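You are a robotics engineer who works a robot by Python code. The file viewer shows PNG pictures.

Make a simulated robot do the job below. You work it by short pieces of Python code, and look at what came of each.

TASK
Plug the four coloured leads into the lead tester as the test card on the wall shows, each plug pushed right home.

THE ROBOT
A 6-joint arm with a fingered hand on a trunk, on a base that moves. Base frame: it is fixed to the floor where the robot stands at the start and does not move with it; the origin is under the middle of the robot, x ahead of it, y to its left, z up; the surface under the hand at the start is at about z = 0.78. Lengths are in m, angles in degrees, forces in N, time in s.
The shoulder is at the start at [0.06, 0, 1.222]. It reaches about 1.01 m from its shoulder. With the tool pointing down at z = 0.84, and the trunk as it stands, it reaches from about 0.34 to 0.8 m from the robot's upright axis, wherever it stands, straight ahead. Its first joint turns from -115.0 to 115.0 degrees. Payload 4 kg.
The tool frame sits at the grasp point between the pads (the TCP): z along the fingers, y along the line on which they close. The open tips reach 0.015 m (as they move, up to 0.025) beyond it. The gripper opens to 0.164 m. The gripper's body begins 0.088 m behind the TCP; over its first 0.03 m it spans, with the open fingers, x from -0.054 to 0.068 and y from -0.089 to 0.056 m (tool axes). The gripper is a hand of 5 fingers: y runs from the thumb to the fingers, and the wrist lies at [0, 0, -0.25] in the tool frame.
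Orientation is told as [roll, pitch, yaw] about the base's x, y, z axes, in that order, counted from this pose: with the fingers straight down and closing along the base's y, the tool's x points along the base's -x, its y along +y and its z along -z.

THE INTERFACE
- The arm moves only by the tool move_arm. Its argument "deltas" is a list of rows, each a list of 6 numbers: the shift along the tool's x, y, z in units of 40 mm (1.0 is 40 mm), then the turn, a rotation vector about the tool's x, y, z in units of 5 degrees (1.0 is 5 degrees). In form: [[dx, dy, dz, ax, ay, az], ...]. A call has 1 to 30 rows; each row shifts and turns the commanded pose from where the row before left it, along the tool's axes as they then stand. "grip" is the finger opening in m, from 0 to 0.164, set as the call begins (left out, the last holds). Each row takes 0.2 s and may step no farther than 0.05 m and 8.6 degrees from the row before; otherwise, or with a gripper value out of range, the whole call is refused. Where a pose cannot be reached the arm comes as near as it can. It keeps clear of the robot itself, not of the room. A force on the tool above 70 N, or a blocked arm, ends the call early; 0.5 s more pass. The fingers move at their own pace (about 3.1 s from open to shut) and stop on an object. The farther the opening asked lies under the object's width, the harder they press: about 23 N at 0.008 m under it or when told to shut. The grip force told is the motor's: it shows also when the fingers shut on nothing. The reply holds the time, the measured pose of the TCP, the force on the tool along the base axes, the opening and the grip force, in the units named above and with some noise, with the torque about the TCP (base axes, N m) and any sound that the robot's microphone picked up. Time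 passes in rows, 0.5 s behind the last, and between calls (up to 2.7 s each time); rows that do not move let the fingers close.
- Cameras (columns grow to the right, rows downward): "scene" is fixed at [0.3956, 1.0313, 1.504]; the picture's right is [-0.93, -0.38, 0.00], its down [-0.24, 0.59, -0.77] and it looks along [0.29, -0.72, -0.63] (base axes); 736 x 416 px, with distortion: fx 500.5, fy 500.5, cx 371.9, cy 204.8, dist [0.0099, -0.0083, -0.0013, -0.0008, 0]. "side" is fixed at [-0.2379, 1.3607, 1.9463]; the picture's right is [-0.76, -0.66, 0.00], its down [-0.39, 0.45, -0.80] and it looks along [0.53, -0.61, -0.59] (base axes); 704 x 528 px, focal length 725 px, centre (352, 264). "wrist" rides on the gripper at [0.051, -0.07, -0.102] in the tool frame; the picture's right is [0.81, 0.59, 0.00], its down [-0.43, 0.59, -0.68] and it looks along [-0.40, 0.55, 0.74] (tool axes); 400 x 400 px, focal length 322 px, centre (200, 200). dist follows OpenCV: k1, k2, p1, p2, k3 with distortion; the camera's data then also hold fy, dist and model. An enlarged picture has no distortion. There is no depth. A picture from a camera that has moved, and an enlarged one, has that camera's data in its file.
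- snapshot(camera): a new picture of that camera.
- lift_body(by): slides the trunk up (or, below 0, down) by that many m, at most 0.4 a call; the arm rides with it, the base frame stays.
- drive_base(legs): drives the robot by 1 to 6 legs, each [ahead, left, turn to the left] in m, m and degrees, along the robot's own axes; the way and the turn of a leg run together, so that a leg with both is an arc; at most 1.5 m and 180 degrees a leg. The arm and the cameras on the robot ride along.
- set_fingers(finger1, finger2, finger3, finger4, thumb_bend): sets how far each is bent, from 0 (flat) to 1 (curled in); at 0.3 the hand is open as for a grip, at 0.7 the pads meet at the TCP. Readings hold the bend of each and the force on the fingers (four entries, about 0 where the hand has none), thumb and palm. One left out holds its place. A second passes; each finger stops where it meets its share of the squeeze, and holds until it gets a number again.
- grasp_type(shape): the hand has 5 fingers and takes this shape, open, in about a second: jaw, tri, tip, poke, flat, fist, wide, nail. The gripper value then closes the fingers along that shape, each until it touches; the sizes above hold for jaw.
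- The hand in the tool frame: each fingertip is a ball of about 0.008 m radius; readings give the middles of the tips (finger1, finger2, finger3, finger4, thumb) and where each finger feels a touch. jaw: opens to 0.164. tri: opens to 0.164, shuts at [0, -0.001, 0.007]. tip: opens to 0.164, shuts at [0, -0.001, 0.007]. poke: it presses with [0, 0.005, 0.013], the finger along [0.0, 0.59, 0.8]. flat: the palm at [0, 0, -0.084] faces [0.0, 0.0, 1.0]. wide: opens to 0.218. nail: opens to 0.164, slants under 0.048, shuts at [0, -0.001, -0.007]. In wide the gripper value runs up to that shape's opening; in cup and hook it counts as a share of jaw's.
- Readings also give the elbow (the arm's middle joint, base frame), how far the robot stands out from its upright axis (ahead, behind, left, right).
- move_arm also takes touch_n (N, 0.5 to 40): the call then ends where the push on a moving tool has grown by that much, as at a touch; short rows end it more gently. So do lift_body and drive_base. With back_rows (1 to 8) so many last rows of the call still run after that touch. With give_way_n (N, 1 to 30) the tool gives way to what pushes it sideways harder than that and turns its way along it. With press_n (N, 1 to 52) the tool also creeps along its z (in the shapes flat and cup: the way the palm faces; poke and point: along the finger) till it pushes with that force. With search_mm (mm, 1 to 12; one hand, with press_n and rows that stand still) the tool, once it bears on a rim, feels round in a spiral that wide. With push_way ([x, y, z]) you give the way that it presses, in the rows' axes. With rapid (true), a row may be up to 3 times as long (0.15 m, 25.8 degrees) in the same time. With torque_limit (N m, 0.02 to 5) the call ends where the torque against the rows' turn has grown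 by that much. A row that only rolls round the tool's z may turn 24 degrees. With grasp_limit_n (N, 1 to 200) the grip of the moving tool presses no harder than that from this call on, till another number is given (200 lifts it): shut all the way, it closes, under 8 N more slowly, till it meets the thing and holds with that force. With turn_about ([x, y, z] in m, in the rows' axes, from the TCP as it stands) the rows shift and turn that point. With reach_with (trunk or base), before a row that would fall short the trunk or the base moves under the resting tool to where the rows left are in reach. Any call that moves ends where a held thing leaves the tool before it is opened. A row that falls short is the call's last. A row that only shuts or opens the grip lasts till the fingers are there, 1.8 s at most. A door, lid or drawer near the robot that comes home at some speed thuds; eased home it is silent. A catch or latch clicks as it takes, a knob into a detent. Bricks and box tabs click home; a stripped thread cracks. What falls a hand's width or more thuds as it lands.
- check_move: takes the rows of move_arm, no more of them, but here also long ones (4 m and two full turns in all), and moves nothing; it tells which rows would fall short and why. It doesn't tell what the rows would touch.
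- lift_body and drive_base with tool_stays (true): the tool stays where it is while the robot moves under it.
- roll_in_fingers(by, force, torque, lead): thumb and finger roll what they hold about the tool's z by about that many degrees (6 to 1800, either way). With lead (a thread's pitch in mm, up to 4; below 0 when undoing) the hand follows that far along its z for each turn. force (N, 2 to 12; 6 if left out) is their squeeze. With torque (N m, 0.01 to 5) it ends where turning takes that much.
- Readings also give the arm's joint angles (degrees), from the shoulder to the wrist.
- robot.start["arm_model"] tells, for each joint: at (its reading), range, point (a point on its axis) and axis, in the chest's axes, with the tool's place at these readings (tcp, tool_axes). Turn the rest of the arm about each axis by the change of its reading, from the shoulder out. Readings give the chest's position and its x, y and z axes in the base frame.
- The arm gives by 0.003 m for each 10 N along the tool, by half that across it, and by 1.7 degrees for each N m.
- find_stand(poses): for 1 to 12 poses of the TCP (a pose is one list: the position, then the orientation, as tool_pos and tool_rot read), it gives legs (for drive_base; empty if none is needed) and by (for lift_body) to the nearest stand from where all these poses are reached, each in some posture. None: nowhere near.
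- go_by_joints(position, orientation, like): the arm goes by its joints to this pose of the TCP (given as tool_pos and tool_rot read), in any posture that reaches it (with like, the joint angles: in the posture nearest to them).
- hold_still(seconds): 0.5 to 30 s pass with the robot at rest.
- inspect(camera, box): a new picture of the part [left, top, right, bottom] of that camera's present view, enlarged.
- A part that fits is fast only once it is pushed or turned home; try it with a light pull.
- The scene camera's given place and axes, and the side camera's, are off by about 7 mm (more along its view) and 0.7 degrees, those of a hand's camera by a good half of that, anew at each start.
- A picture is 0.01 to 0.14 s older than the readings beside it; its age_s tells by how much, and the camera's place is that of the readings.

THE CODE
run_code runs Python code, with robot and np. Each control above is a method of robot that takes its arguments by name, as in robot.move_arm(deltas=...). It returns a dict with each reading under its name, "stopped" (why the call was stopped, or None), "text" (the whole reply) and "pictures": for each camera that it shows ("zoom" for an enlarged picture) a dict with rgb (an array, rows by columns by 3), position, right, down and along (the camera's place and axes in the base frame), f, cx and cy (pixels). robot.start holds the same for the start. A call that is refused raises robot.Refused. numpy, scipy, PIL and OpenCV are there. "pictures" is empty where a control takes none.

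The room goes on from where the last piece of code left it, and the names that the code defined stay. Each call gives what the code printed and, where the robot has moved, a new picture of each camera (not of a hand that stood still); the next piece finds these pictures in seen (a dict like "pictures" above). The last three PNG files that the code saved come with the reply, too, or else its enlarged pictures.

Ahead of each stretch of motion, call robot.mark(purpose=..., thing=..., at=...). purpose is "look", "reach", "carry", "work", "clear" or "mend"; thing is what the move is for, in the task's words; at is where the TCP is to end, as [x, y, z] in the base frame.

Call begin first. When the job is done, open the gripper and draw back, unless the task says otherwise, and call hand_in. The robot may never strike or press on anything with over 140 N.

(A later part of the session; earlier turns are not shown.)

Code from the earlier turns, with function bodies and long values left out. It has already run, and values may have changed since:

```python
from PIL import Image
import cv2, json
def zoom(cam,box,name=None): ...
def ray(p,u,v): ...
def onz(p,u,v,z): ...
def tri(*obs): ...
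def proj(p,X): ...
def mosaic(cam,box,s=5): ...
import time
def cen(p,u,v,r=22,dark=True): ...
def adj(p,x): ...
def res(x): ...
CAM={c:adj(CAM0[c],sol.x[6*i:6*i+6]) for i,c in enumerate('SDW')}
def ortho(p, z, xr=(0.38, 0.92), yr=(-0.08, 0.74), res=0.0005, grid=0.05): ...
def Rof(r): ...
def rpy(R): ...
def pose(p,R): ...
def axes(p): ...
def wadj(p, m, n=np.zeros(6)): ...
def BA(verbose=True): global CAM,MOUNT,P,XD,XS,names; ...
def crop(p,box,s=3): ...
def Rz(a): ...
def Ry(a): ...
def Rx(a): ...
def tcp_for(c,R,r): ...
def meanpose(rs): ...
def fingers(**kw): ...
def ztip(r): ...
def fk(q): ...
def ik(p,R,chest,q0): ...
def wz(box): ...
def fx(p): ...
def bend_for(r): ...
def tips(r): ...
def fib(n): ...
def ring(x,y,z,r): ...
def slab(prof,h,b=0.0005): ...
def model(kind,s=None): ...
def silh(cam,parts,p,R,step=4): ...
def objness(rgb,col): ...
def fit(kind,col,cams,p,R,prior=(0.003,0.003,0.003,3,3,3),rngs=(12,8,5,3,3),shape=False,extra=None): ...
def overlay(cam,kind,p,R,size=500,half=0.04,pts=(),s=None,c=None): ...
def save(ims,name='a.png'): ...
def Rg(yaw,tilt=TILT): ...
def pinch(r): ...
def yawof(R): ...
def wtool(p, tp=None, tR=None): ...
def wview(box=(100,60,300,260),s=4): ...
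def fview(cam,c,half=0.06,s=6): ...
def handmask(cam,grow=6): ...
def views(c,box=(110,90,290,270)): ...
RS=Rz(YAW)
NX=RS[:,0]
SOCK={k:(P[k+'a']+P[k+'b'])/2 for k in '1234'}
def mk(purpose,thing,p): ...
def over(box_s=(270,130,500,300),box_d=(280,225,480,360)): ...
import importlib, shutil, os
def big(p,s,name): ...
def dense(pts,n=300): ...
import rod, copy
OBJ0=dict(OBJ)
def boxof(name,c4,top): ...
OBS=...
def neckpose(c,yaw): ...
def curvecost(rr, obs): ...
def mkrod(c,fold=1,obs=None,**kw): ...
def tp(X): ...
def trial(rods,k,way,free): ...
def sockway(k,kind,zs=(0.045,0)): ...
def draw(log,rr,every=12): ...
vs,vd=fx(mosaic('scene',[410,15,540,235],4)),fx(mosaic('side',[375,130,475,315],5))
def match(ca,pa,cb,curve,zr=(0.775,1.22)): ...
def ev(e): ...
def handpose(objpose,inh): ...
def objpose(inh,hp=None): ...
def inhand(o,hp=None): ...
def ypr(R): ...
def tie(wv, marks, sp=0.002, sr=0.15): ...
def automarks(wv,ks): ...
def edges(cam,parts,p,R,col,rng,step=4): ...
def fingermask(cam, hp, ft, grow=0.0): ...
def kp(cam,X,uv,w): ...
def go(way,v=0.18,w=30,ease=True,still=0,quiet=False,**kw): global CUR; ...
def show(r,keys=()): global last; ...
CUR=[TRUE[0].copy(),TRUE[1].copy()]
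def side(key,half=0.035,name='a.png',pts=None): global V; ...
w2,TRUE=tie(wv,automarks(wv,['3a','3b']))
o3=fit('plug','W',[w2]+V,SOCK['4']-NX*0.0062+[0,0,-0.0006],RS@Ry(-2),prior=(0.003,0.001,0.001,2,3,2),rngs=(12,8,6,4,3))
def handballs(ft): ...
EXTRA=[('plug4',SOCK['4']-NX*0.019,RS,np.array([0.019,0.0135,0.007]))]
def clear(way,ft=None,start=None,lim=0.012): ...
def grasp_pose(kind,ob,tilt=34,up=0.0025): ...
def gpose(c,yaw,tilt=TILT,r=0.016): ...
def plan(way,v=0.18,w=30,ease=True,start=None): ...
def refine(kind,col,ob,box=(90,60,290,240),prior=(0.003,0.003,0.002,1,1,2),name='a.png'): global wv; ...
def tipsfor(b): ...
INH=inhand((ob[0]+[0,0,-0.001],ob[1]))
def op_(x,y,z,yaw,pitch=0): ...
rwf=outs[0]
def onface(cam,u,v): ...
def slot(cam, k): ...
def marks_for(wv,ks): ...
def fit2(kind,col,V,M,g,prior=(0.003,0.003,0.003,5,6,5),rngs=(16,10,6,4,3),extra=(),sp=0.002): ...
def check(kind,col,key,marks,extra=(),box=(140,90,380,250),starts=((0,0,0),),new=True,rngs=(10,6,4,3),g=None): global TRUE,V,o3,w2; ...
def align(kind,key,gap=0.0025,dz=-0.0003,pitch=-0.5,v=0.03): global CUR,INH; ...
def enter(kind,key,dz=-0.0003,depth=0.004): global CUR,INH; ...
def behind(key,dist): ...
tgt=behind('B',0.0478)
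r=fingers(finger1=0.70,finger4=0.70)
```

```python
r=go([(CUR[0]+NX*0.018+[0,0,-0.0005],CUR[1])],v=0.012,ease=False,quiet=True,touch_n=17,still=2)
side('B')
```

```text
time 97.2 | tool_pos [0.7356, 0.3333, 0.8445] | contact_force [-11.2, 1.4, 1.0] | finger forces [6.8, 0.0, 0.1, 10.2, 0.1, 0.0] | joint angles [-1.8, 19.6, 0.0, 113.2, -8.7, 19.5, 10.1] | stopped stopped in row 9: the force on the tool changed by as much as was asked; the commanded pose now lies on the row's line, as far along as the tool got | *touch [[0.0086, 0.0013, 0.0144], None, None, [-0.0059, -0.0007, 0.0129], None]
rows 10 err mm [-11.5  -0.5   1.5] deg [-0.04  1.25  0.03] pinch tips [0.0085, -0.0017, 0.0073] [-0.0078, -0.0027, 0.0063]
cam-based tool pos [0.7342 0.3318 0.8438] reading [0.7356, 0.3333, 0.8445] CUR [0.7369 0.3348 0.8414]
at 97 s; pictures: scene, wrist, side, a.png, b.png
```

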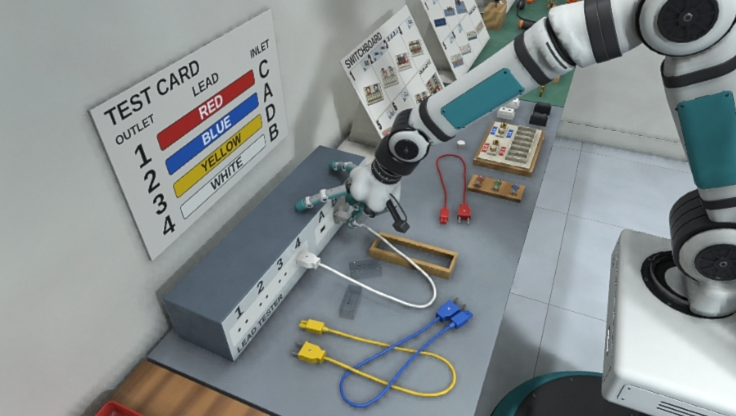

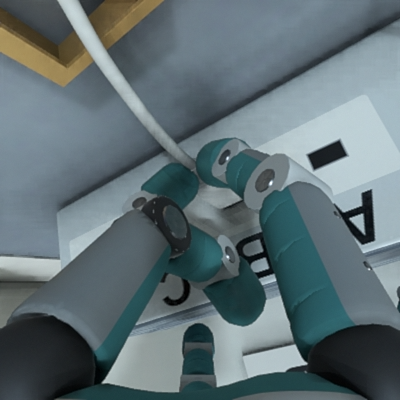

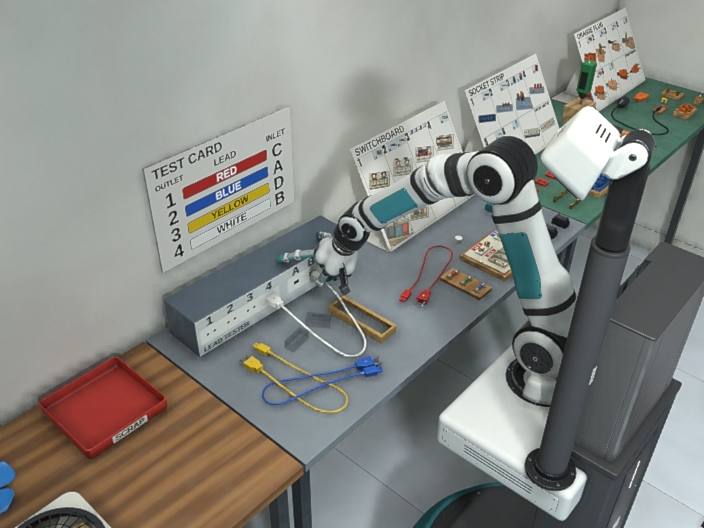

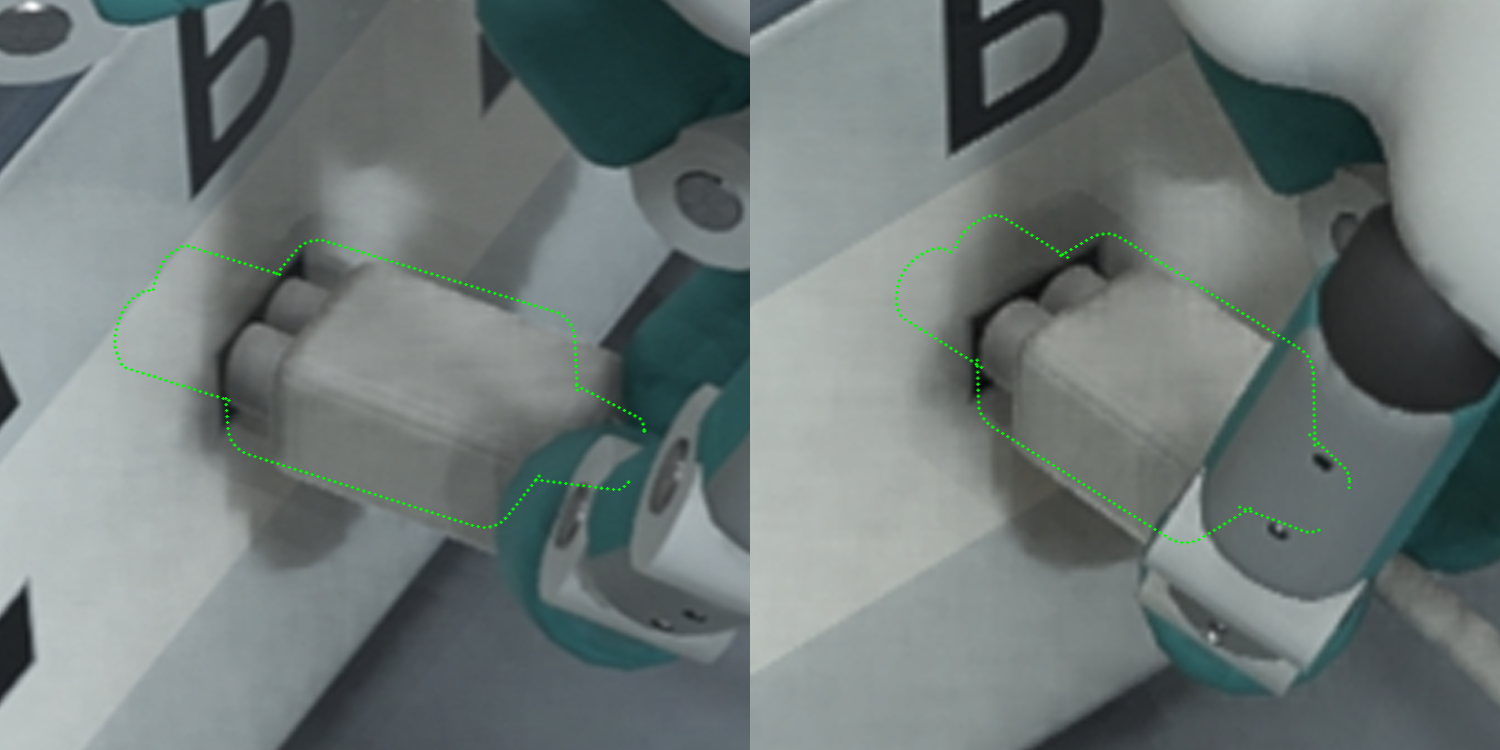

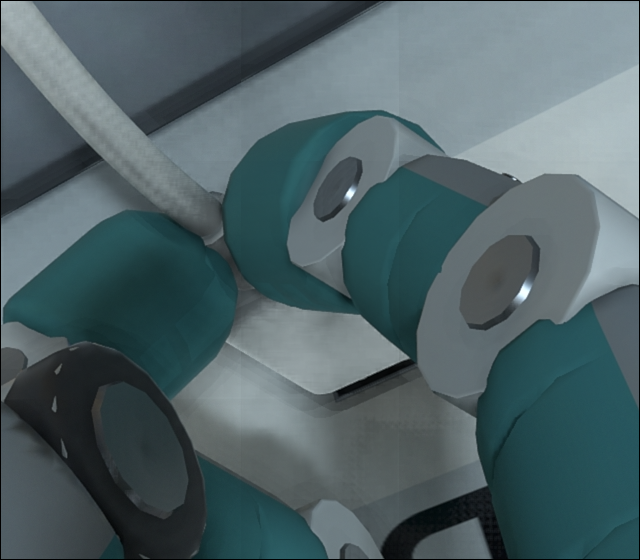

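```python
r=go([(CUR[0]+NX*0.001+[0,0.0007,0.002],CUR[1]),(CUR[0]+NX*0.006+[0,0.0007,0.002],CUR[1])],v=0.005,ease=False,quiet=True,touch_n=15,still=2)
print(r['moment'])
side('B')
```

```text
time 99.3 | tool_pos [0.7375, 0.3326, 0.8465] | contact_force [-18.0, 1.1, 1.6] | finger forces [9.3, 0.0, 0.1, 13.2, 0.0, 0.0] | joint angles [-1.8, 20.1, 0.0, 112.2, -8.6, 20.5, 10.0] | stopped None | *mean force [-17.29, 0.69, 1.72] | *touch [[0.0091, 0.0001, 0.0143], None, None, [-0.0069, -0.0031, 0.0153], None]
rows 10 err mm [-5.4 -2.6  3.1] deg [-0.03  1.65 -0.08] pinch tips [0.009, -0.0042, 0.0082] [-0.0085, -0.0058, 0.0078]
[0.03, 0.28, 0.0]
cam-based tool pos [0.7372 0.3324 0.8465] reading [0.7375, 0.3326, 0.8465] CUR [0.7429 0.3352 0.8434]
at 99 s; pictures: scene, wrist, side, a.png, b.png
```

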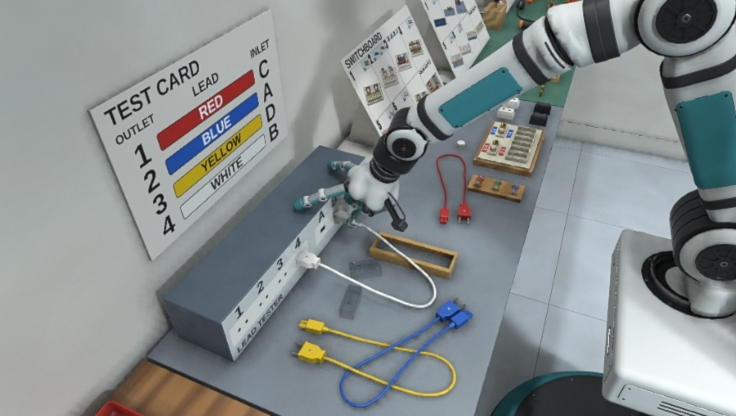

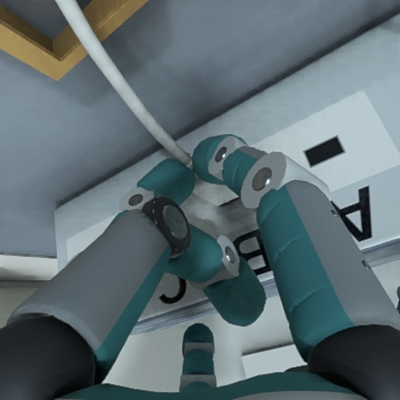

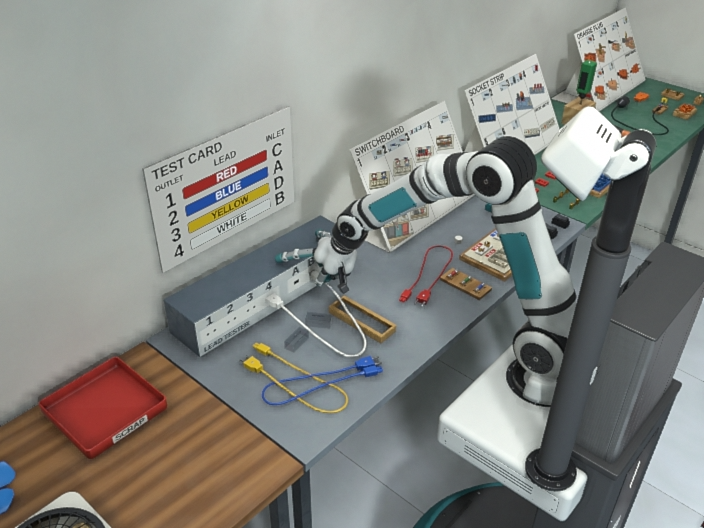

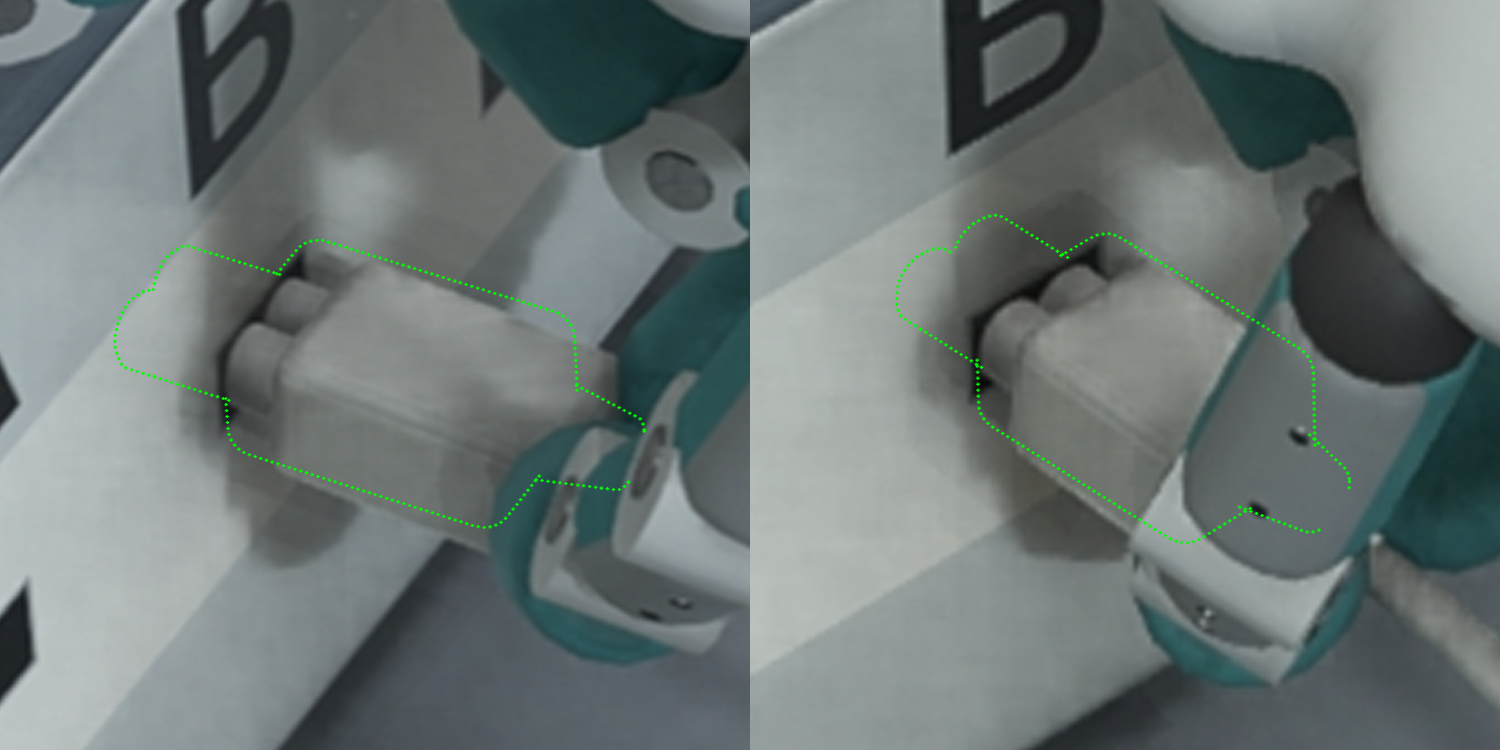

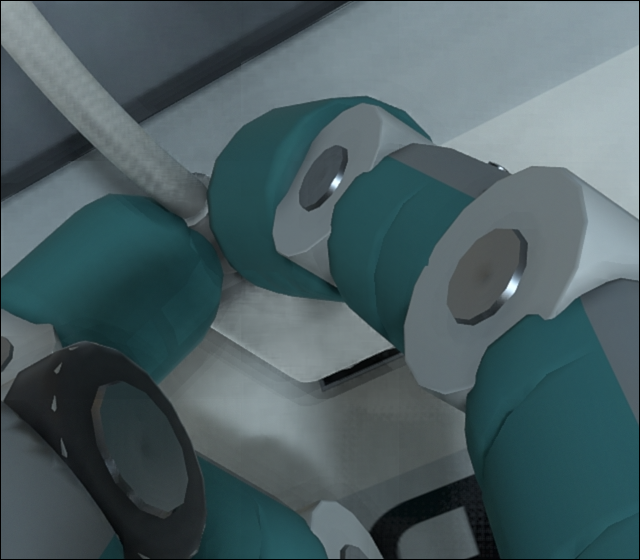

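```python
r=go([(CUR[0]+[0,0.0003,0.003],CUR[1])],v=0.004,ease=False,quiet=True,still=2)
print(r['moment'])
side('B')
```

```text
time 100.6 | tool_pos [0.741, 0.334, 0.8489] | contact_force [-11.4, -0.1, 0.1] | finger forces [6.3, 0.0, 0.1, 10.7, 0.1, 0.1] | joint angles [-1.9, 20.0, 0.0, 111.8, -8.5, 20.7, 10.0] | stopped None | *mean force [-12.1, 0.25, -0.44] | *touch [[0.0085, 0.0015, 0.0142], None, None, [-0.0065, -0.0028, 0.0145], None] | *heard snap
rows 6 err mm [-1.9 -1.5  2.5] deg [-0.03  1.45 -0.08] pinch tips [0.0096, -0.0024, 0.0084] [-0.0078, -0.0048, 0.0081]
[0.02, 0.2, -0.03]
cam-based tool pos [0.7397 0.333  0.849 ] reading [0.741, 0.334, 0.8489] CUR [0.7429 0.3355 0.8464]
at 101 s; pictures: scene, wrist, side, a.png, b.png
```

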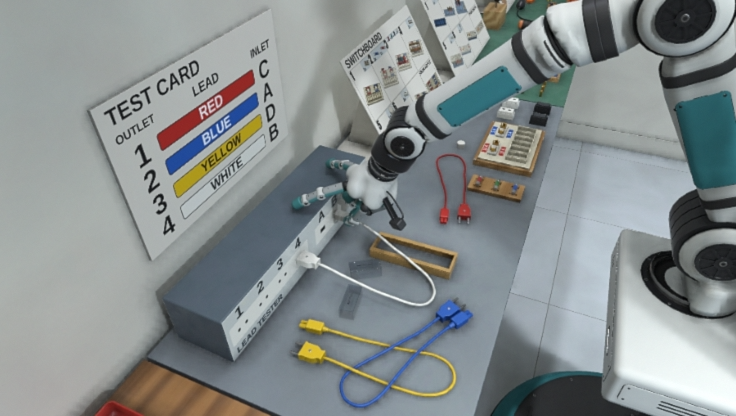

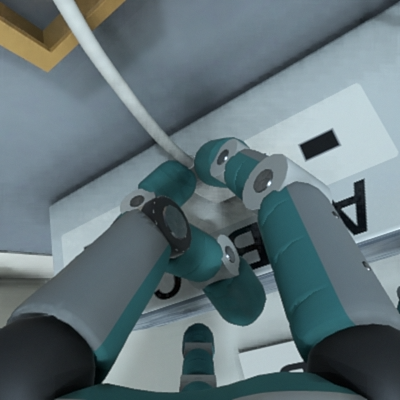

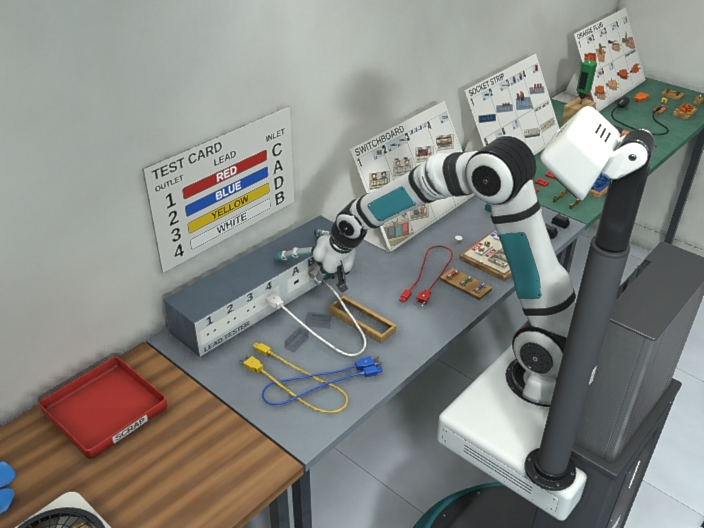

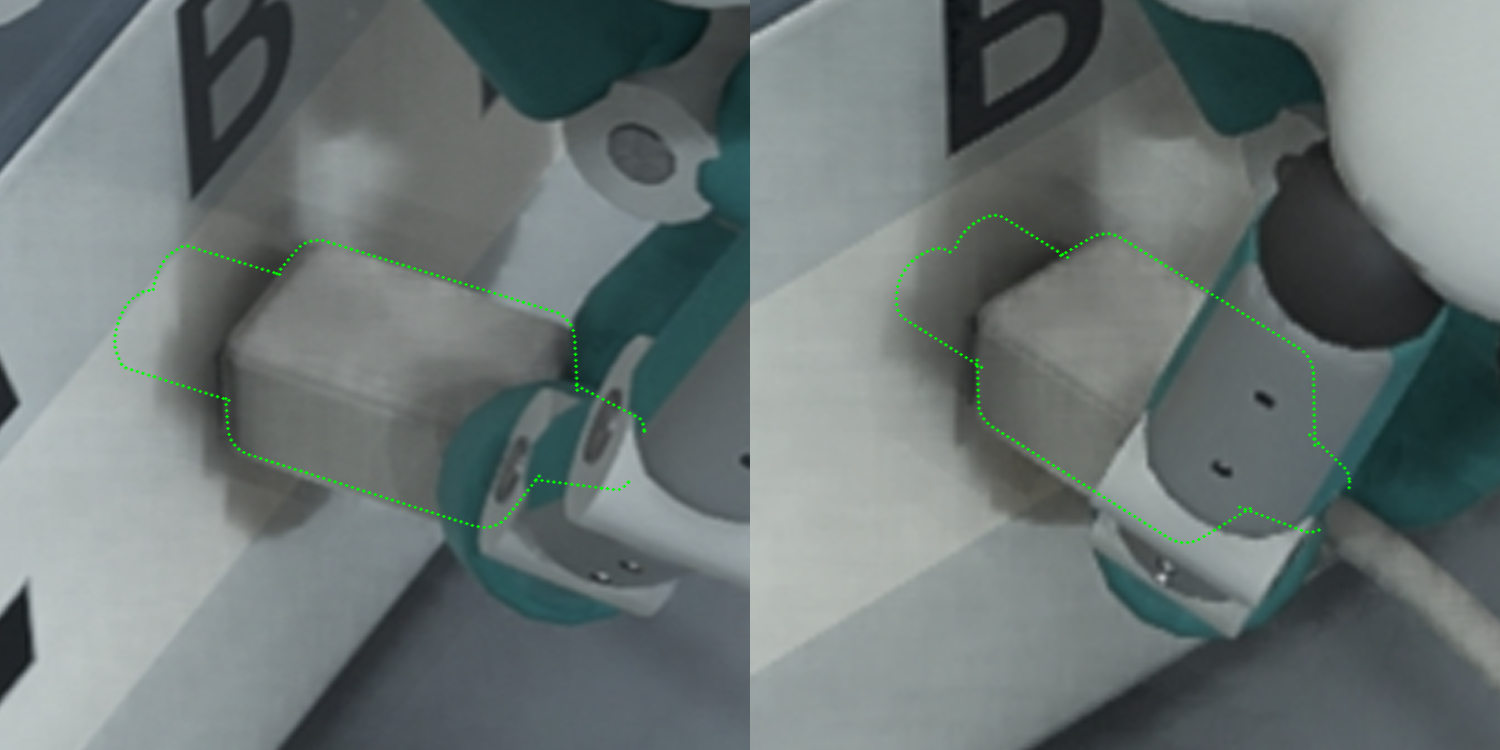

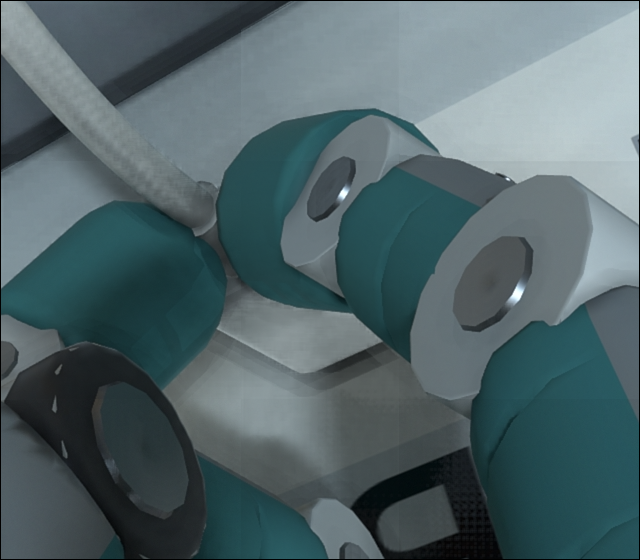

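```python
PUSH_CONN_Z=CUR[0][2]
mk('clear','white lead, connector',[0.70,0.40,0.93])
r=go([(CUR[0]-NX*0.010,CUR[1])],v=0.03,ease=False,quiet=True)
r=fingers(finger1=0.618,finger4=0.618)
r=go([(CUR[0]+[-0.006,0,0.025],CUR[1]),gpose([0.70,0.38,0.925],-2)],v=0.12)
EXTRA.append(('connB',SOCK['B']-NX*0.019,RS,np.array([0.019,0.009,0.0074])))
def survey(box_s=(215,150,500,416),box_d=(185,235,470,430),s=3):
    global vs,vd
    vs=fx(mosaic('scene',list(box_s),s)); vd=fx(mosaic('side',list(box_d),s))
    Image.fromarray(ortho(vs,0.784,xr=(0.40,0.84),yr=(0.05,0.74),res=0.0006)).save('a.png'); Image.fromarray(vd['rgb']).save('b.png')
survey(s=4)
```

```text
time 101.9 | tool_pos [0.7368, 0.3346, 0.8504] | contact_force [0.1, -0.1, 0.6] | finger forces [0.0, 0.0, 0.0, 0.5, 0.0, 0.1] | joint angles [-2.0, 18.8, 0.0, 113.4, -9.2, 19.6, 10.7] | stopped stopped in row 2: the held thing left the tool; the commanded pose is now the measured one | *touch [None, None, None, [-0.0026, -0.0031, 0.0122], None]
rows 2 err mm [ 3.9 -1.4  4. ] deg [ 0.15  0.64 -0.05] pinch tips [0.0077, -0.0038, 0.007] [-0.0083, -0.0035, 0.0076]
time 103.2 | tool_pos [0.7368, 0.3347, 0.8504] | contact_force [0.4, 1.2, 1.0] | opening 0.0494 | gripper_force 0.1 | bend [0.61, 0.02, 0.0, 0.61, 1.0] | finger forces [0.0, 0.0, 0.1, 0.0, 0.0, 0.1] | fingertips [[0.0244, -0.0089, 0.0062], [0.0693, 0.0952, -0.0112], [-0.0694, 0.095, -0.011], [-0.025, -0.0082, 0.0061], [0.0, 0.0284, -0.0421]] | stopped None | *mean force [-0.25, -0.18, -0.06]
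time 105.1 | tool_pos [0.6985, 0.378, 0.935] | contact_force [-0.2, -0.5, 0.0] | finger forces [0.0, 0.0, 0.0, 0.0, 0.1, 0.1] | joint angles [-7.3, 5.4, 0.0, 118.0, -11.0, 26.0, 17.6] | stopped None
rows 7 err mm [-2.  -2.   1.4] deg [-0.27  0.81 -0.  ] pinch tips [0.0244, -0.0089, 0.0062] [-0.025, -0.0083, 0.0068]
at 105 s; pictures: scene, wrist, side, a.png, b.png
```

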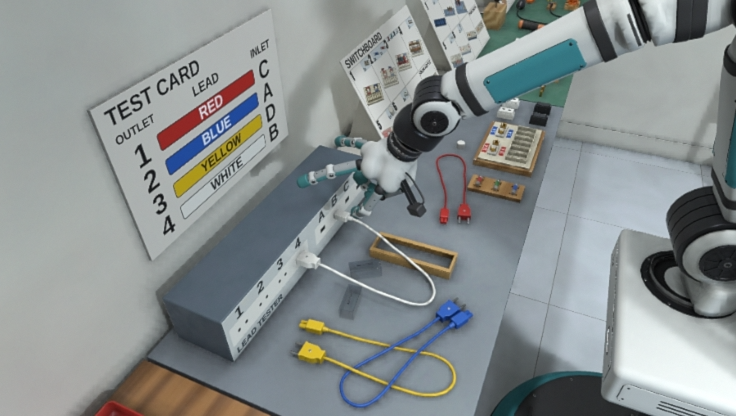

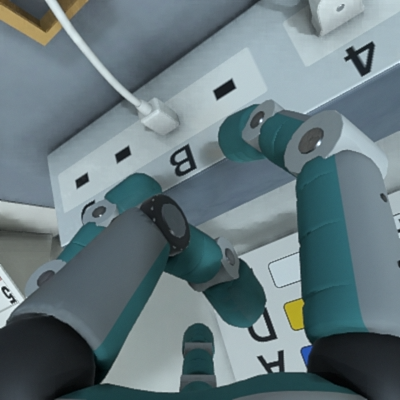

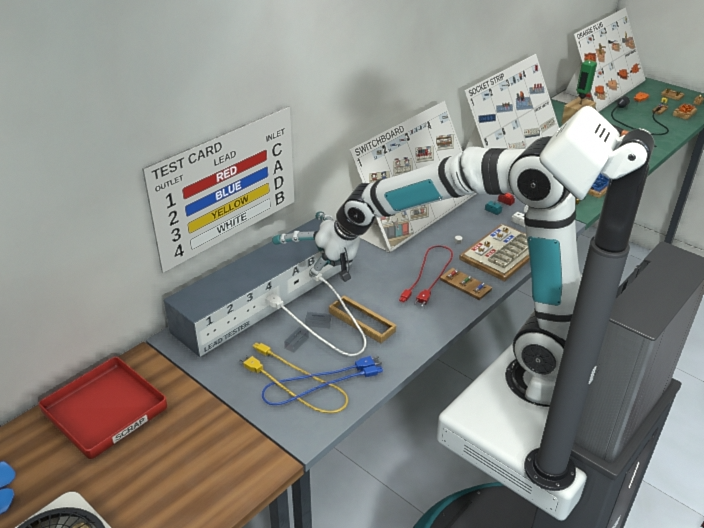

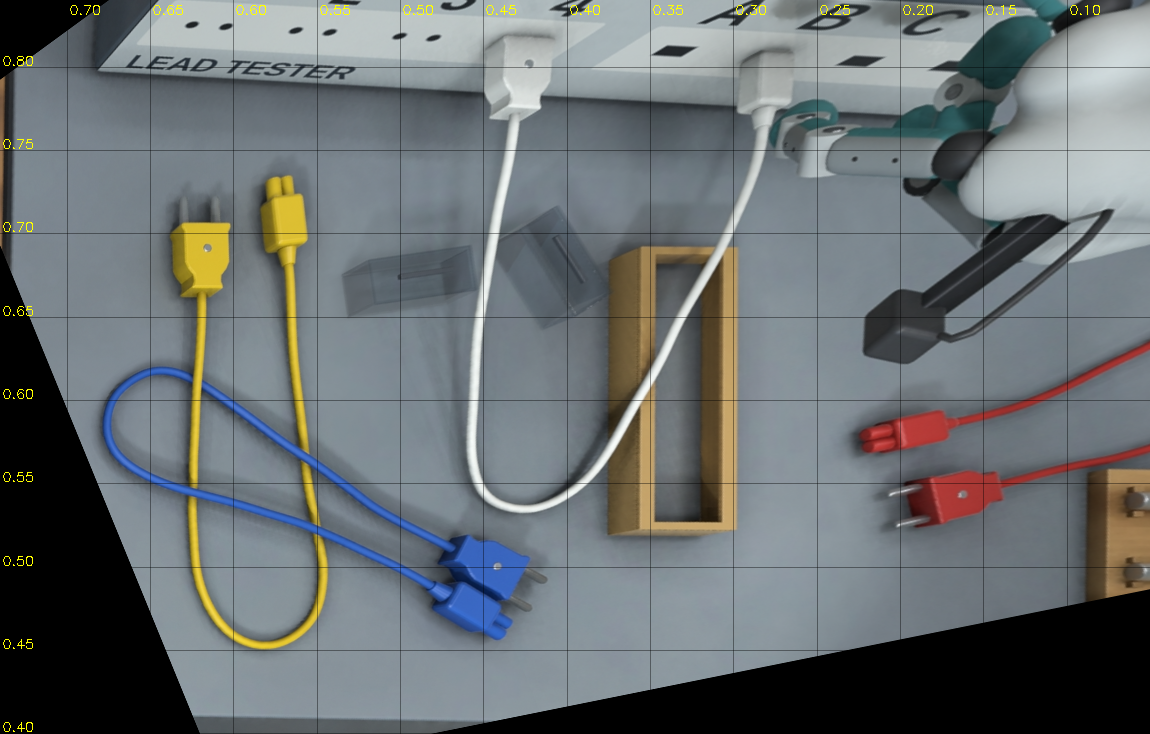

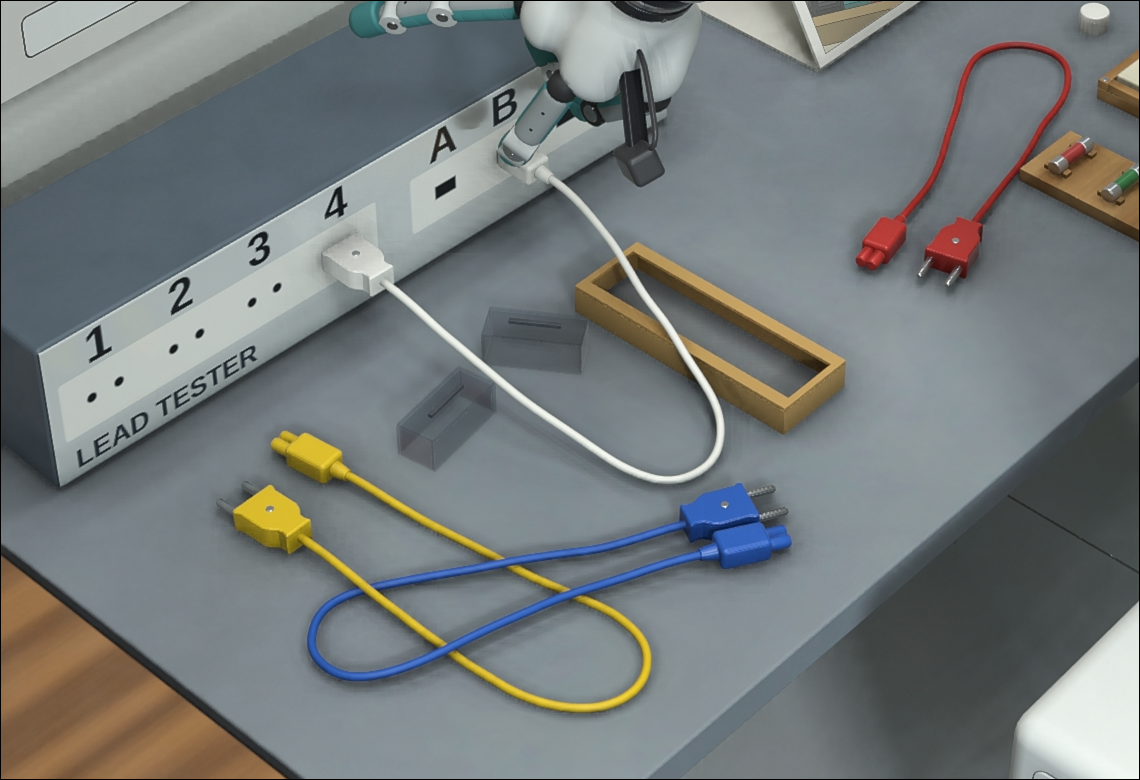

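```python
CUR=[np.array(last['tool_pos'])-[0,0,0.002],Rof(last)]
open('rod2.py','w').write('''
import numpy as np
from rod import Rod,skew,rexp,rlog,FL,ZT,Rz
def capsules(s):
    N=s.N;B=[0,0]+list(range(1,N+1))+[N+1,N+1]
    a=[[-0.006,0.0065,0],[-0.006,-0.0065,0]]+[[0,0,0]]*N+[[0.002,0,0],[0.016,0,0]]
    b=[[0.031,0.002,0],[0.031,-0.002,0]]+[[l,0,0] for l in s.L[1:-1]]+[[0.016,0,0],[0.042,0,0]]
    s.cB=np.array(B);s.ca=np.array(a,float);s.cb=np.array(b,float);s.cr=np.array([0.007,0.007]+[0.0026]*N+[0.004,0.008])
def loc(s,nd,R,B,Q): return nd[B]+np.einsum('nij,nj->ni',R[B],Q)
def jac(s,R,B,Q):
    A=R[:,:,0]*s.L[:,None];arm=(np.arange(s.N+2)[None]<B[:,None])[:,:,None]*A[None];arm[np.arange(len(B)),B]=np.einsum('nij,nj->ni',R[B],Q)
    return np.concatenate([np.tile(np.eye(3),(len(B),1,1)),(-skew(arm)).transpose(0,2,1,3).reshape(len(B),3,-1)],2)
def segseg(p1,q1,p2,q2):
    d1=q1-p1;d2=q2-p2;r=p1-p2;a=(d1*d1).sum(1);e=(d2*d2).sum(1);f=(d2*r).sum(1);c=(d1*r).sum(1);b=(d1*d2).sum(1)
    s=np.clip((b*f-c*e)/np.maximum(a*e-b*b,1e-12),0,1);t=np.clip((b*s+f)/e,0,1);s=np.clip((b*t-c)/a,0,1)
    return s,t,p1+d1*s[:,None]-p2-d2*t[:,None]
class World:
    def __init__(w,rods,mu2=0.4):
        w.r=rods;w.mu2=mu2;w.k2=200.;w.NP={}
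        for s in rods.values(): capsules(s)
    def step(w,its=12,c=0.3,active=None):
        ks=list(w.r);act=[k for k in ks if active is None or k in active];n=3+3*(w.r[ks[0]].N+2);off={k:i*n for i,k in enumerate(act)};eps=2e-5
        S0={k:(s.p,s.R,s.nodes()) for k,s in w.r.items()};X0={k:w.r[k].pts(*S0[k][:2]) for k in act}
        C={k:(loc(s,S0[k][2],s.R,s.cB,s.ca),loc(s,S0[k][2],s.R,s.cB,s.cb)) for k,s in w.r.items()};pairs=[]
        for i,a in enumerate(ks):
            for b in ks[i:]:
                if a not in act and b not in act: continue
                m=np.linalg.norm((C[a][0]+C[a][1])[:,None]-(C[b][0]+C[b][1])[None],axis=2)/2<0.06
                if a==b: m&=(w.r[a].cB[None]-w.r[a].cB[:,None])>4
                I,J=np.nonzero(m)
                if len(I):
                    s_,t_,v=segseg(C[a][0][I],C[a][1][I],C[b][0][J],C[b][1][J]);ok=np.linalg.norm(v,axis=1)-w.r[a].cr[I]-w.r[b].cr[J]<0.012
                    if ok.any(): pairs.append((a,b,I[ok],J[ok]))
        def parts(S):
            o={}
            for k in act:
                s=w.r[k];p,R,nd=S[k];X=loc(s,nd,R,s.B,s.Q);pen,nn=s.contacts(X);th=rlog(np.swapaxes(s.rest,1,2)@np.swapaxes(R[:-1],1,2)@R[1:]);H=[]
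                for e,(hp,hR) in s.hold.items():
                    q,qR=(p,R[0]@FL) if e=='plug' else (nd[-1],R[-1]);H.append((e,q-hp,rlog(qR@hR.T)))
                o[k]=(X,pen,nn,th,H)
            pc=[]
            for a,b,I,J in pairs:
                A,B=w.r[a],w.r[b]
                s_,t_,v=segseg(loc(A,S[a][2],S[a][1],A.cB[I],A.ca[I]),loc(A,S[a][2],S[a][1],A.cB[I],A.cb[I]),loc(B,S[b][2],S[b][1],B.cB[J],B.ca[J]),loc(B,S[b][2],S[b][1],B.cB[J],B.cb[J]))
                d=np.linalg.norm(v,axis=1);pc.append((A.cr[I]+B.cr[J]-d,v/np.maximum(d,1e-9)[:,None],A.ca[I]+(A.cb[I]-A.ca[I])*s_[:,None],B.ca[J]+(B.cb[J]-B.ca[J])*t_[:,None]))
            return o,pc
        def reld(S,a,b,I,J,Qa,Qb):
            A,B=w.r[a],w.r[b]
            return loc(A,S[a][2],S[a][1],A.cB[I],Qa)-loc(A,S0[a][2],S0[a][1],A.cB[I],Qa)-loc(B,S[b][2],S[b][1],B.cB[J],Qb)+loc(B,S0[b][2],S0[b][1],B.cB[J],Qb)
        def en(S,P_):
            e=0
            for k in act:
                s=w.r[k];X,pen,nn,th,H=P_[0][k];D=X-X0[k];fi,ff,fn=FR[k]
                e+=(s.m*X[:,2]).sum()+.5*s.kc*(np.maximum(pen,0)**2).sum()+.5*(s.K*th**2).sum()+.5*c/len(X)*(D**2).sum()
                u=D[fi]-fn*(D[fi]*fn).sum(1)[:,None];e+=(ff*np.sqrt((u**2).sum(1)+eps**2)).sum()
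                for _,a,b in H: e+=150*a@a+.25*b@b
            for q in P_[1]: e+=.5*w.k2*(np.maximum(q[0],0)**2).sum()
            for a,b,I,J,Qa,Qb,fn,ff in F2:
                D=reld(S,a,b,I,J,Qa,Qb);u=D-fn*(D*fn).sum(1)[:,None];e+=(ff*np.sqrt((u**2).sum(1)+eps**2)).sum()
            return e
        S=dict(S0);P_=parts(S);N2=[w.k2*np.maximum(q[0],0) for q in P_[1]]
        for k in act:
            s=w.r[k]
            if s.Nf is None or s.Nf.shape!=P_[0][k][1].shape: s.Nf=s.kc*np.maximum(P_[0][k][1],0)
        for it in range(its):
            g=np.zeros(n*len(act));Hs=np.zeros((len(g),len(g)));FR={};F2=[];upd=it>=2 and it%3==2
            for k in act:
                s=w.r[k];N=s.N;X,pen,nn,th,H=P_[0][k];R=S[k][1]
                if upd: s.Nf=0.5*s.Nf+0.5*s.kc*np.maximum(pen,0)
                fo,fi=np.nonzero(s.Nf>1e-5);ff=s.mu*s.Nf[fo,fi];fn=nn[fo,fi];FR[k]=(fi,ff,fn);D=X-X0[k];J=jac(s,R,s.B,s.Q)
                G=c/len(X)*D;G[:,2]+=s.m;W=np.tile(np.eye(3)*c/len(X),(len(X),1,1));co,ci=np.nonzero(pen>-2e-5);cn=nn[co,ci]
                np.add.at(G,ci,-s.kc*np.maximum(pen[co,ci],0)[:,None]*cn);np.add.at(W,ci,s.kc*cn[:,:,None]*cn[:,None])
                u=D[fi]-fn*(D[fi]*fn).sum(1)[:,None];un=np.sqrt((u**2).sum(1)+eps**2);wf=ff/un;np.add.at(G,fi,wf[:,None]*u)
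                if it==0: wf=ff/1e-3
                uh=u/un[:,None];np.add.at(W,fi,wf[:,None,None]*(np.eye(3)-fn[:,:,None]*fn[:,None]-0.6*uh[:,:,None]*uh[:,None]))
                J2=J.reshape(-1,n);gk=J2.T@G.ravel();Hk=J2.T@(W@J).reshape(-1,n)
                M=s.K*th;Mw=np.einsum('nij,nj->ni',R[1:],M+0.5*np.cross(th,M));Kw=(R[1:]*s.K[:,None])@np.swapaxes(R[1:],1,2)
                gv=gk[3:].reshape(-1,3);gv[1:]+=Mw;gv[:-1]-=Mw
                Hb=np.zeros((N+2,N+2,3,3));i=np.arange(N+1);Hb[i,i]+=Kw;Hb[i+1,i+1]+=Kw;Hb[i,i+1]-=Kw;Hb[i+1,i]-=Kw;j=np.arange(N+2);Hb[j,j]+=np.eye(3)*6e-4
                Hk[3:,3:]+=Hb.transpose(0,2,1,3).reshape(n-3,n-3)
                for e,a,b in H:
                    Jp=np.zeros((3,n));Jp[:,:3]=np.eye(3);o=3
                    if e=='conn': Jp[:,3:]=(-skew(R[:,:,0]*s.L[:,None])).transpose(1,0,2).reshape(3,-1);o=n-3
                    gk+=300*Jp.T@a;Hk+=300*Jp.T@Jp;gk[o:o+3]+=0.5*b;Hk[o:o+3,o:o+3]+=0.5*np.eye(3)
                o=off[k];g[o:o+n]=gk;Hs[o:o+n,o:o+n]=Hk
            for m,((a,b,I,J),(pen,nn,Qa,Qb)) in enumerate(zip(pairs,P_[1])):
                if upd: N2[m]=0.5*N2[m]+0.5*w.k2*np.maximum(pen,0)
                ok=(pen>-5e-5)|(N2[m]>1e-5)
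                if not ok.any(): continue
                I,J,pen,nn,Qa,Qb,ff=I[ok],J[ok],pen[ok],nn[ok],Qa[ok],Qb[ok],w.mu2*N2[m][ok];F2.append((a,b,I,J,Qa,Qb,nn,ff))
                Jr=np.zeros((len(I),3,len(g)))
                if a in off: Jr[:,:,off[a]:off[a]+n]+=jac(w.r[a],S[a][1],w.r[a].cB[I],Qa)
                if b in off: Jr[:,:,off[b]:off[b]+n]-=jac(w.r[b],S[b][1],w.r[b].cB[J],Qb)
                D=reld(S,a,b,I,J,Qa,Qb);u=D-nn*(D*nn).sum(1)[:,None];un=np.sqrt((u**2).sum(1)+eps**2);wf=ff/un;uh=u/un[:,None]
                G=-w.k2*np.maximum(pen,0)[:,None]*nn+wf[:,None]*u
                if it==0: wf=ff/1e-3
                NN=nn[:,:,None]*nn[:,None];W=(w.k2*(pen>-5e-5))[:,None,None]*NN+wf[:,None,None]*(np.eye(3)-NN-0.6*uh[:,:,None]*uh[:,None])
                J2=Jr.reshape(-1,len(g));g+=J2.T@G.ravel();Hs+=J2.T@(W@Jr).reshape(-1,len(g))
            dx=-np.linalg.solve(Hs,g);e0=en(S,P_);al=1.;done=False
            for ls in range(8):
                Sn=dict(S);mx=0;tot=0
                for k in act:
                    d=al*dx[off[k]:off[k]+n];p=S[k][0]+d[:3];R=rexp(d[3:].reshape(-1,3))@S[k][1];nd=w.r[k].nodes(p,R);Sn[k]=(p,R,nd)
                    mx=max(mx,np.abs(nd-S[k][2]).max());tot=max(tot,np.abs(nd-S0[k][2]).max())
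                if mx>0.0025: al*=0.0024/mx;continue
                Pn=parts(Sn)
                if en(Sn,Pn)<e0+1e-12: done=True;break
                al*=.4
            if done:
                S,P_=Sn,Pn
                if (it>4 and mx<3e-6) or tot>0.008: break
        w.F={};mv=0
        for k in act:
            s=w.r[k];s.p,s.R=S[k][:2];X,pen,nn=P_[0][k][:3];Nn=s.kc*np.maximum(pen,0);s.Nf=0.5*s.Nf+0.5*Nn;D=X-X0[k];mv=max(mv,np.abs(D).max())
            for o,ob in enumerate(s.obs):
                f=Nn[o+1][:,None]*nn[o+1];u=D-nn[o+1]*(D*nn[o+1]).sum(1)[:,None]
                f=f-s.mu*Nn[o+1][:,None]*u/np.sqrt((u**2).sum(1)+eps**2)[:,None];w.F[ob[0]]=w.F.get(ob[0],0)-f.sum(0)
        return mv
    def move(w,k,e,way,ds=0.003,log=None,active=None):
        s=w.r[k];s.hold.setdefault(e,s.end(e))
        for p1,R1 in way:
            p0,R0=s.hold[e];v=rlog(R1@R0.T);n=int(max(np.linalg.norm(p1-p0)/ds,np.linalg.norm(v)*0.1/ds))+1
            for i in range(1,n+1):
                s.hold[e]=(p0+(p1-p0)*i/n,rexp(v*i/n)@R0)
                for j in range(6):
                    if w.step(active=active)<0.007: break
                if log is not None: log.append(({q:r.nodes() for q,r in w.r.items()},dict(w.F)))
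    def settle(w,n=40,active=None):
        for i in range(n):
            if w.step(active=active)<1e-4: break
''')
import rod2; importlib.reload(rod2)
def bump(rr,xy,h=0.0065,sg=0.03):
    nd=rr.nodes()
    dz=sum(np.exp(-(np.linalg.norm(nd[:,:2]-q,axis=1)/sg)**2) for q in xy); nd[:,2]+=h*np.minimum(dz,1.05)*np.r_[0,0,np.ones(len(nd)-4),0,0]
    for i in range(1,rr.N+1):
        d=nd[i+1]-nd[i]; d/=np.linalg.norm(d); rr.R[i]=rod.rexp(np.cross(rr.R[i][:,0],d))@rr.R[i]
    rr.Nf=None
def world(e,mu2=0.4):
    e=dict(e); Y=mkrod('Y',**e); B=mkrod('B',**e); W=copy.deepcopy(rwf); W.obs=OBS; W.Nf=None
    bump(B,[(0.566,0.560),(0.543,0.625),(0.521,0.549)]); bump(Y,[(0.609,0.625)])
    w=rod2.World({'W':W,'Y':Y,'B':B},mu2); w.settle(15,'YB'); return w
COL={'W':(255,255,255),'Y':(215,180,0),'B':(0,60,255),'R':(220,0,0)}
BG2=(ortho(CAM['S'],0.784,xr=(0.36,0.84),yr=(0.05,0.80),res=0.0017,grid=0.1)*0+150).astype(np.uint8)
def tq(X): return np.stack([(0.80-X[...,1])/0.0017,(0.84-X[...,0])/0.0017],-1)
for n_,c_,R_,h_ in OBS: cv2.fillConvexPoly(BG2,tq(c_+np.array([[1,1,0],[1,-1,0],[-1,-1,0],[-1,1,0]])*h_@R_.T).astype(np.int32),(110,110,110))
BG2[int((0.84-0.405)/0.0017):]=70
for gx in (0.5,0.6,0.7): BG2[int((0.84-gx)/0.0017)]=135
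for gy in np.arange(0.1,0.8,0.1): BG2[:,int((0.80-gy)/0.0017)]=135
def frame(state):
    im=BG2.copy(); segs=[]
    for k,nd in state.items():
        for i in range(len(nd)-1):
            for t in (0,0.5): a=nd[i]+(nd[i+1]-nd[i])*t; b=a+(nd[i+1]-nd[i])*0.5; segs.append(((a[2]+b[2])/2,k,a,b,14 if i==0 else (9 if i==len(nd)-2 else 3)))
    for z,k,a,b,th in sorted(segs,key=lambda s:s[0]):
        A,B=[tuple((tq(q)*8).astype(int).tolist()) for q in(a,b)]; f=min((z-0.78)/0.15,0.6)
        cv2.line(im,A,B,tuple(int(v*(1-f)+(0 if k=='W' else 255)*f) for v in COL[k]),th,cv2.LINE_AA,3)
    return im
def run(w,k,e,way,active,n=4,tag=''):
    w=copy.deepcopy(w); log=[]; t0=time.time(); w.move(k,e,way,log=log,active=active); w.settle(40,active)
    mx={o:(round(float(max(np.linalg.norm(F[o][:2]) for _,F in log)),3),int(sum(np.linalg.norm(F[o][:2])>0.02 for _,F in log))) for o in w.F}
    print(tag,'%.0fs'%(time.time()-t0),{a:b for a,b in mx.items() if b[0]>0.003 and a!='tester'})
    for q in active:
        for en in('plug','conn'):
            if en not in w.r[q].hold: p,R=w.r[q].end(en); print('   ',q,en,np.round(p,3),ypr(R))
    return w,np.concatenate([frame(log[int(i)][0]) for i in np.linspace(0,len(log)-1,n+1)[1:-1]]+[frame({q:r.nodes() for q,r in w.r.items()})],1)
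E0=dict(EI=6e-4,tau=0,mu=0.45,mc=0.05,mp=0.12)
w0=world(E0)
Yc=OBJ0['Yc']
pA=[op_(0.715,0.572,0.82,5),op_(0.70,0.52,0.90,-10),op_(0.70,0.38,0.93,-25),op_(0.735,0.25,0.88,-10)]+sockway('D','conn',(0.01,0))
wA,im=run(w0,'Y','conn',pA,'YB',tag='Yconn->D')
Image.fromarray(im).save('a.png')
```

```text
Yconn->D 17s {'frame': (0.023, 2), 'cov1': (0.018, 0)}
    Y plug [0.716 0.625 0.786] [55.6  1.1 -0.1]
    B plug [0.514 0.384 0.785] [-135.3   12.7   -1.2]
    B conn [0.453 0.446 0.787] [-145.7   -1.9   -0.1]
at 105 s; pictures: a.png
```

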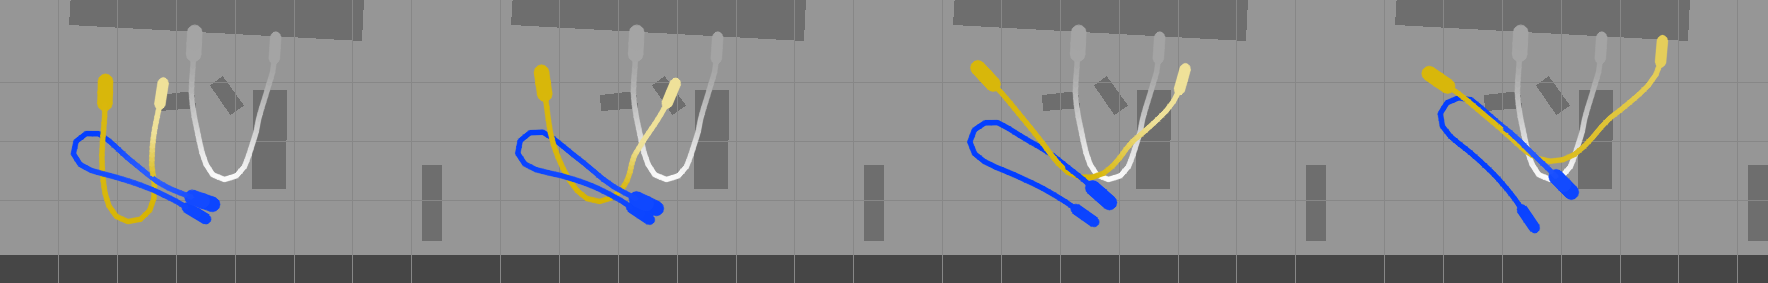

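```python
pB=[op_(0.715,0.572,0.82,5),op_(0.70,0.52,0.92,-10),op_(0.70,0.40,1.02,-25),op_(0.72,0.27,1.0,-20),op_(0.735,0.23,0.90,-8)]+sockway('D','conn',(0.01,0))
pC=[op_(0.715,0.572,0.82,5),op_(0.68,0.54,0.95,-5),op_(0.67,0.47,1.08,-15),op_(0.70,0.32,1.06,-20),op_(0.735,0.23,0.92,-8)]+sockway('D','conn',(0.01,0))
pD=[op_(0.715,0.572,0.82,5),op_(0.70,0.50,0.89,-15),op_(0.68,0.34,0.92,-35),op_(0.69,0.22,0.96,-30),op_(0.73,0.22,0.90,-8)]+sockway('D','conn',(0.01,0))
ims=[];WS={}
for t,p in (('B',pB),('C',pC),('D',pD)):
    WS[t],im=run(w0,'Y','conn',p,'YB',tag=t); ims.append(im)
Image.fromarray(np.concatenate(ims,0)).save('a.png')
```

```text
B 22s {}
    Y plug [0.72  0.634 0.786] [58.6  1.   0.2]
    B plug [0.482 0.436 0.786] [-148.7    0.6    0.4]
    B conn [0.458 0.458 0.787] [-149.4   -2.2   -0.3]
C 22s {'frame': (0.004, 0), 'cov1': (0.034, 41)}
    Y plug [0.716 0.632 0.786] [59.9  1.3  0.2]
    B plug [0.475 0.439 0.786] [-146.8    0.5    0.8]
    B conn [0.456 0.464 0.787] [-151.3   -2.2   -0.2]
D 15s {'frame': (0.005, 0)}
    Y plug [0.711 0.625 0.786] [54.4  1.2  0.1]
    B plug [0.494 0.409 0.786] [-139.3    1.1   -0.1]
    B conn [0.454 0.443 0.787] [-145.    -2.2   -0.4]
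at 105 s; pictures: a.png
```

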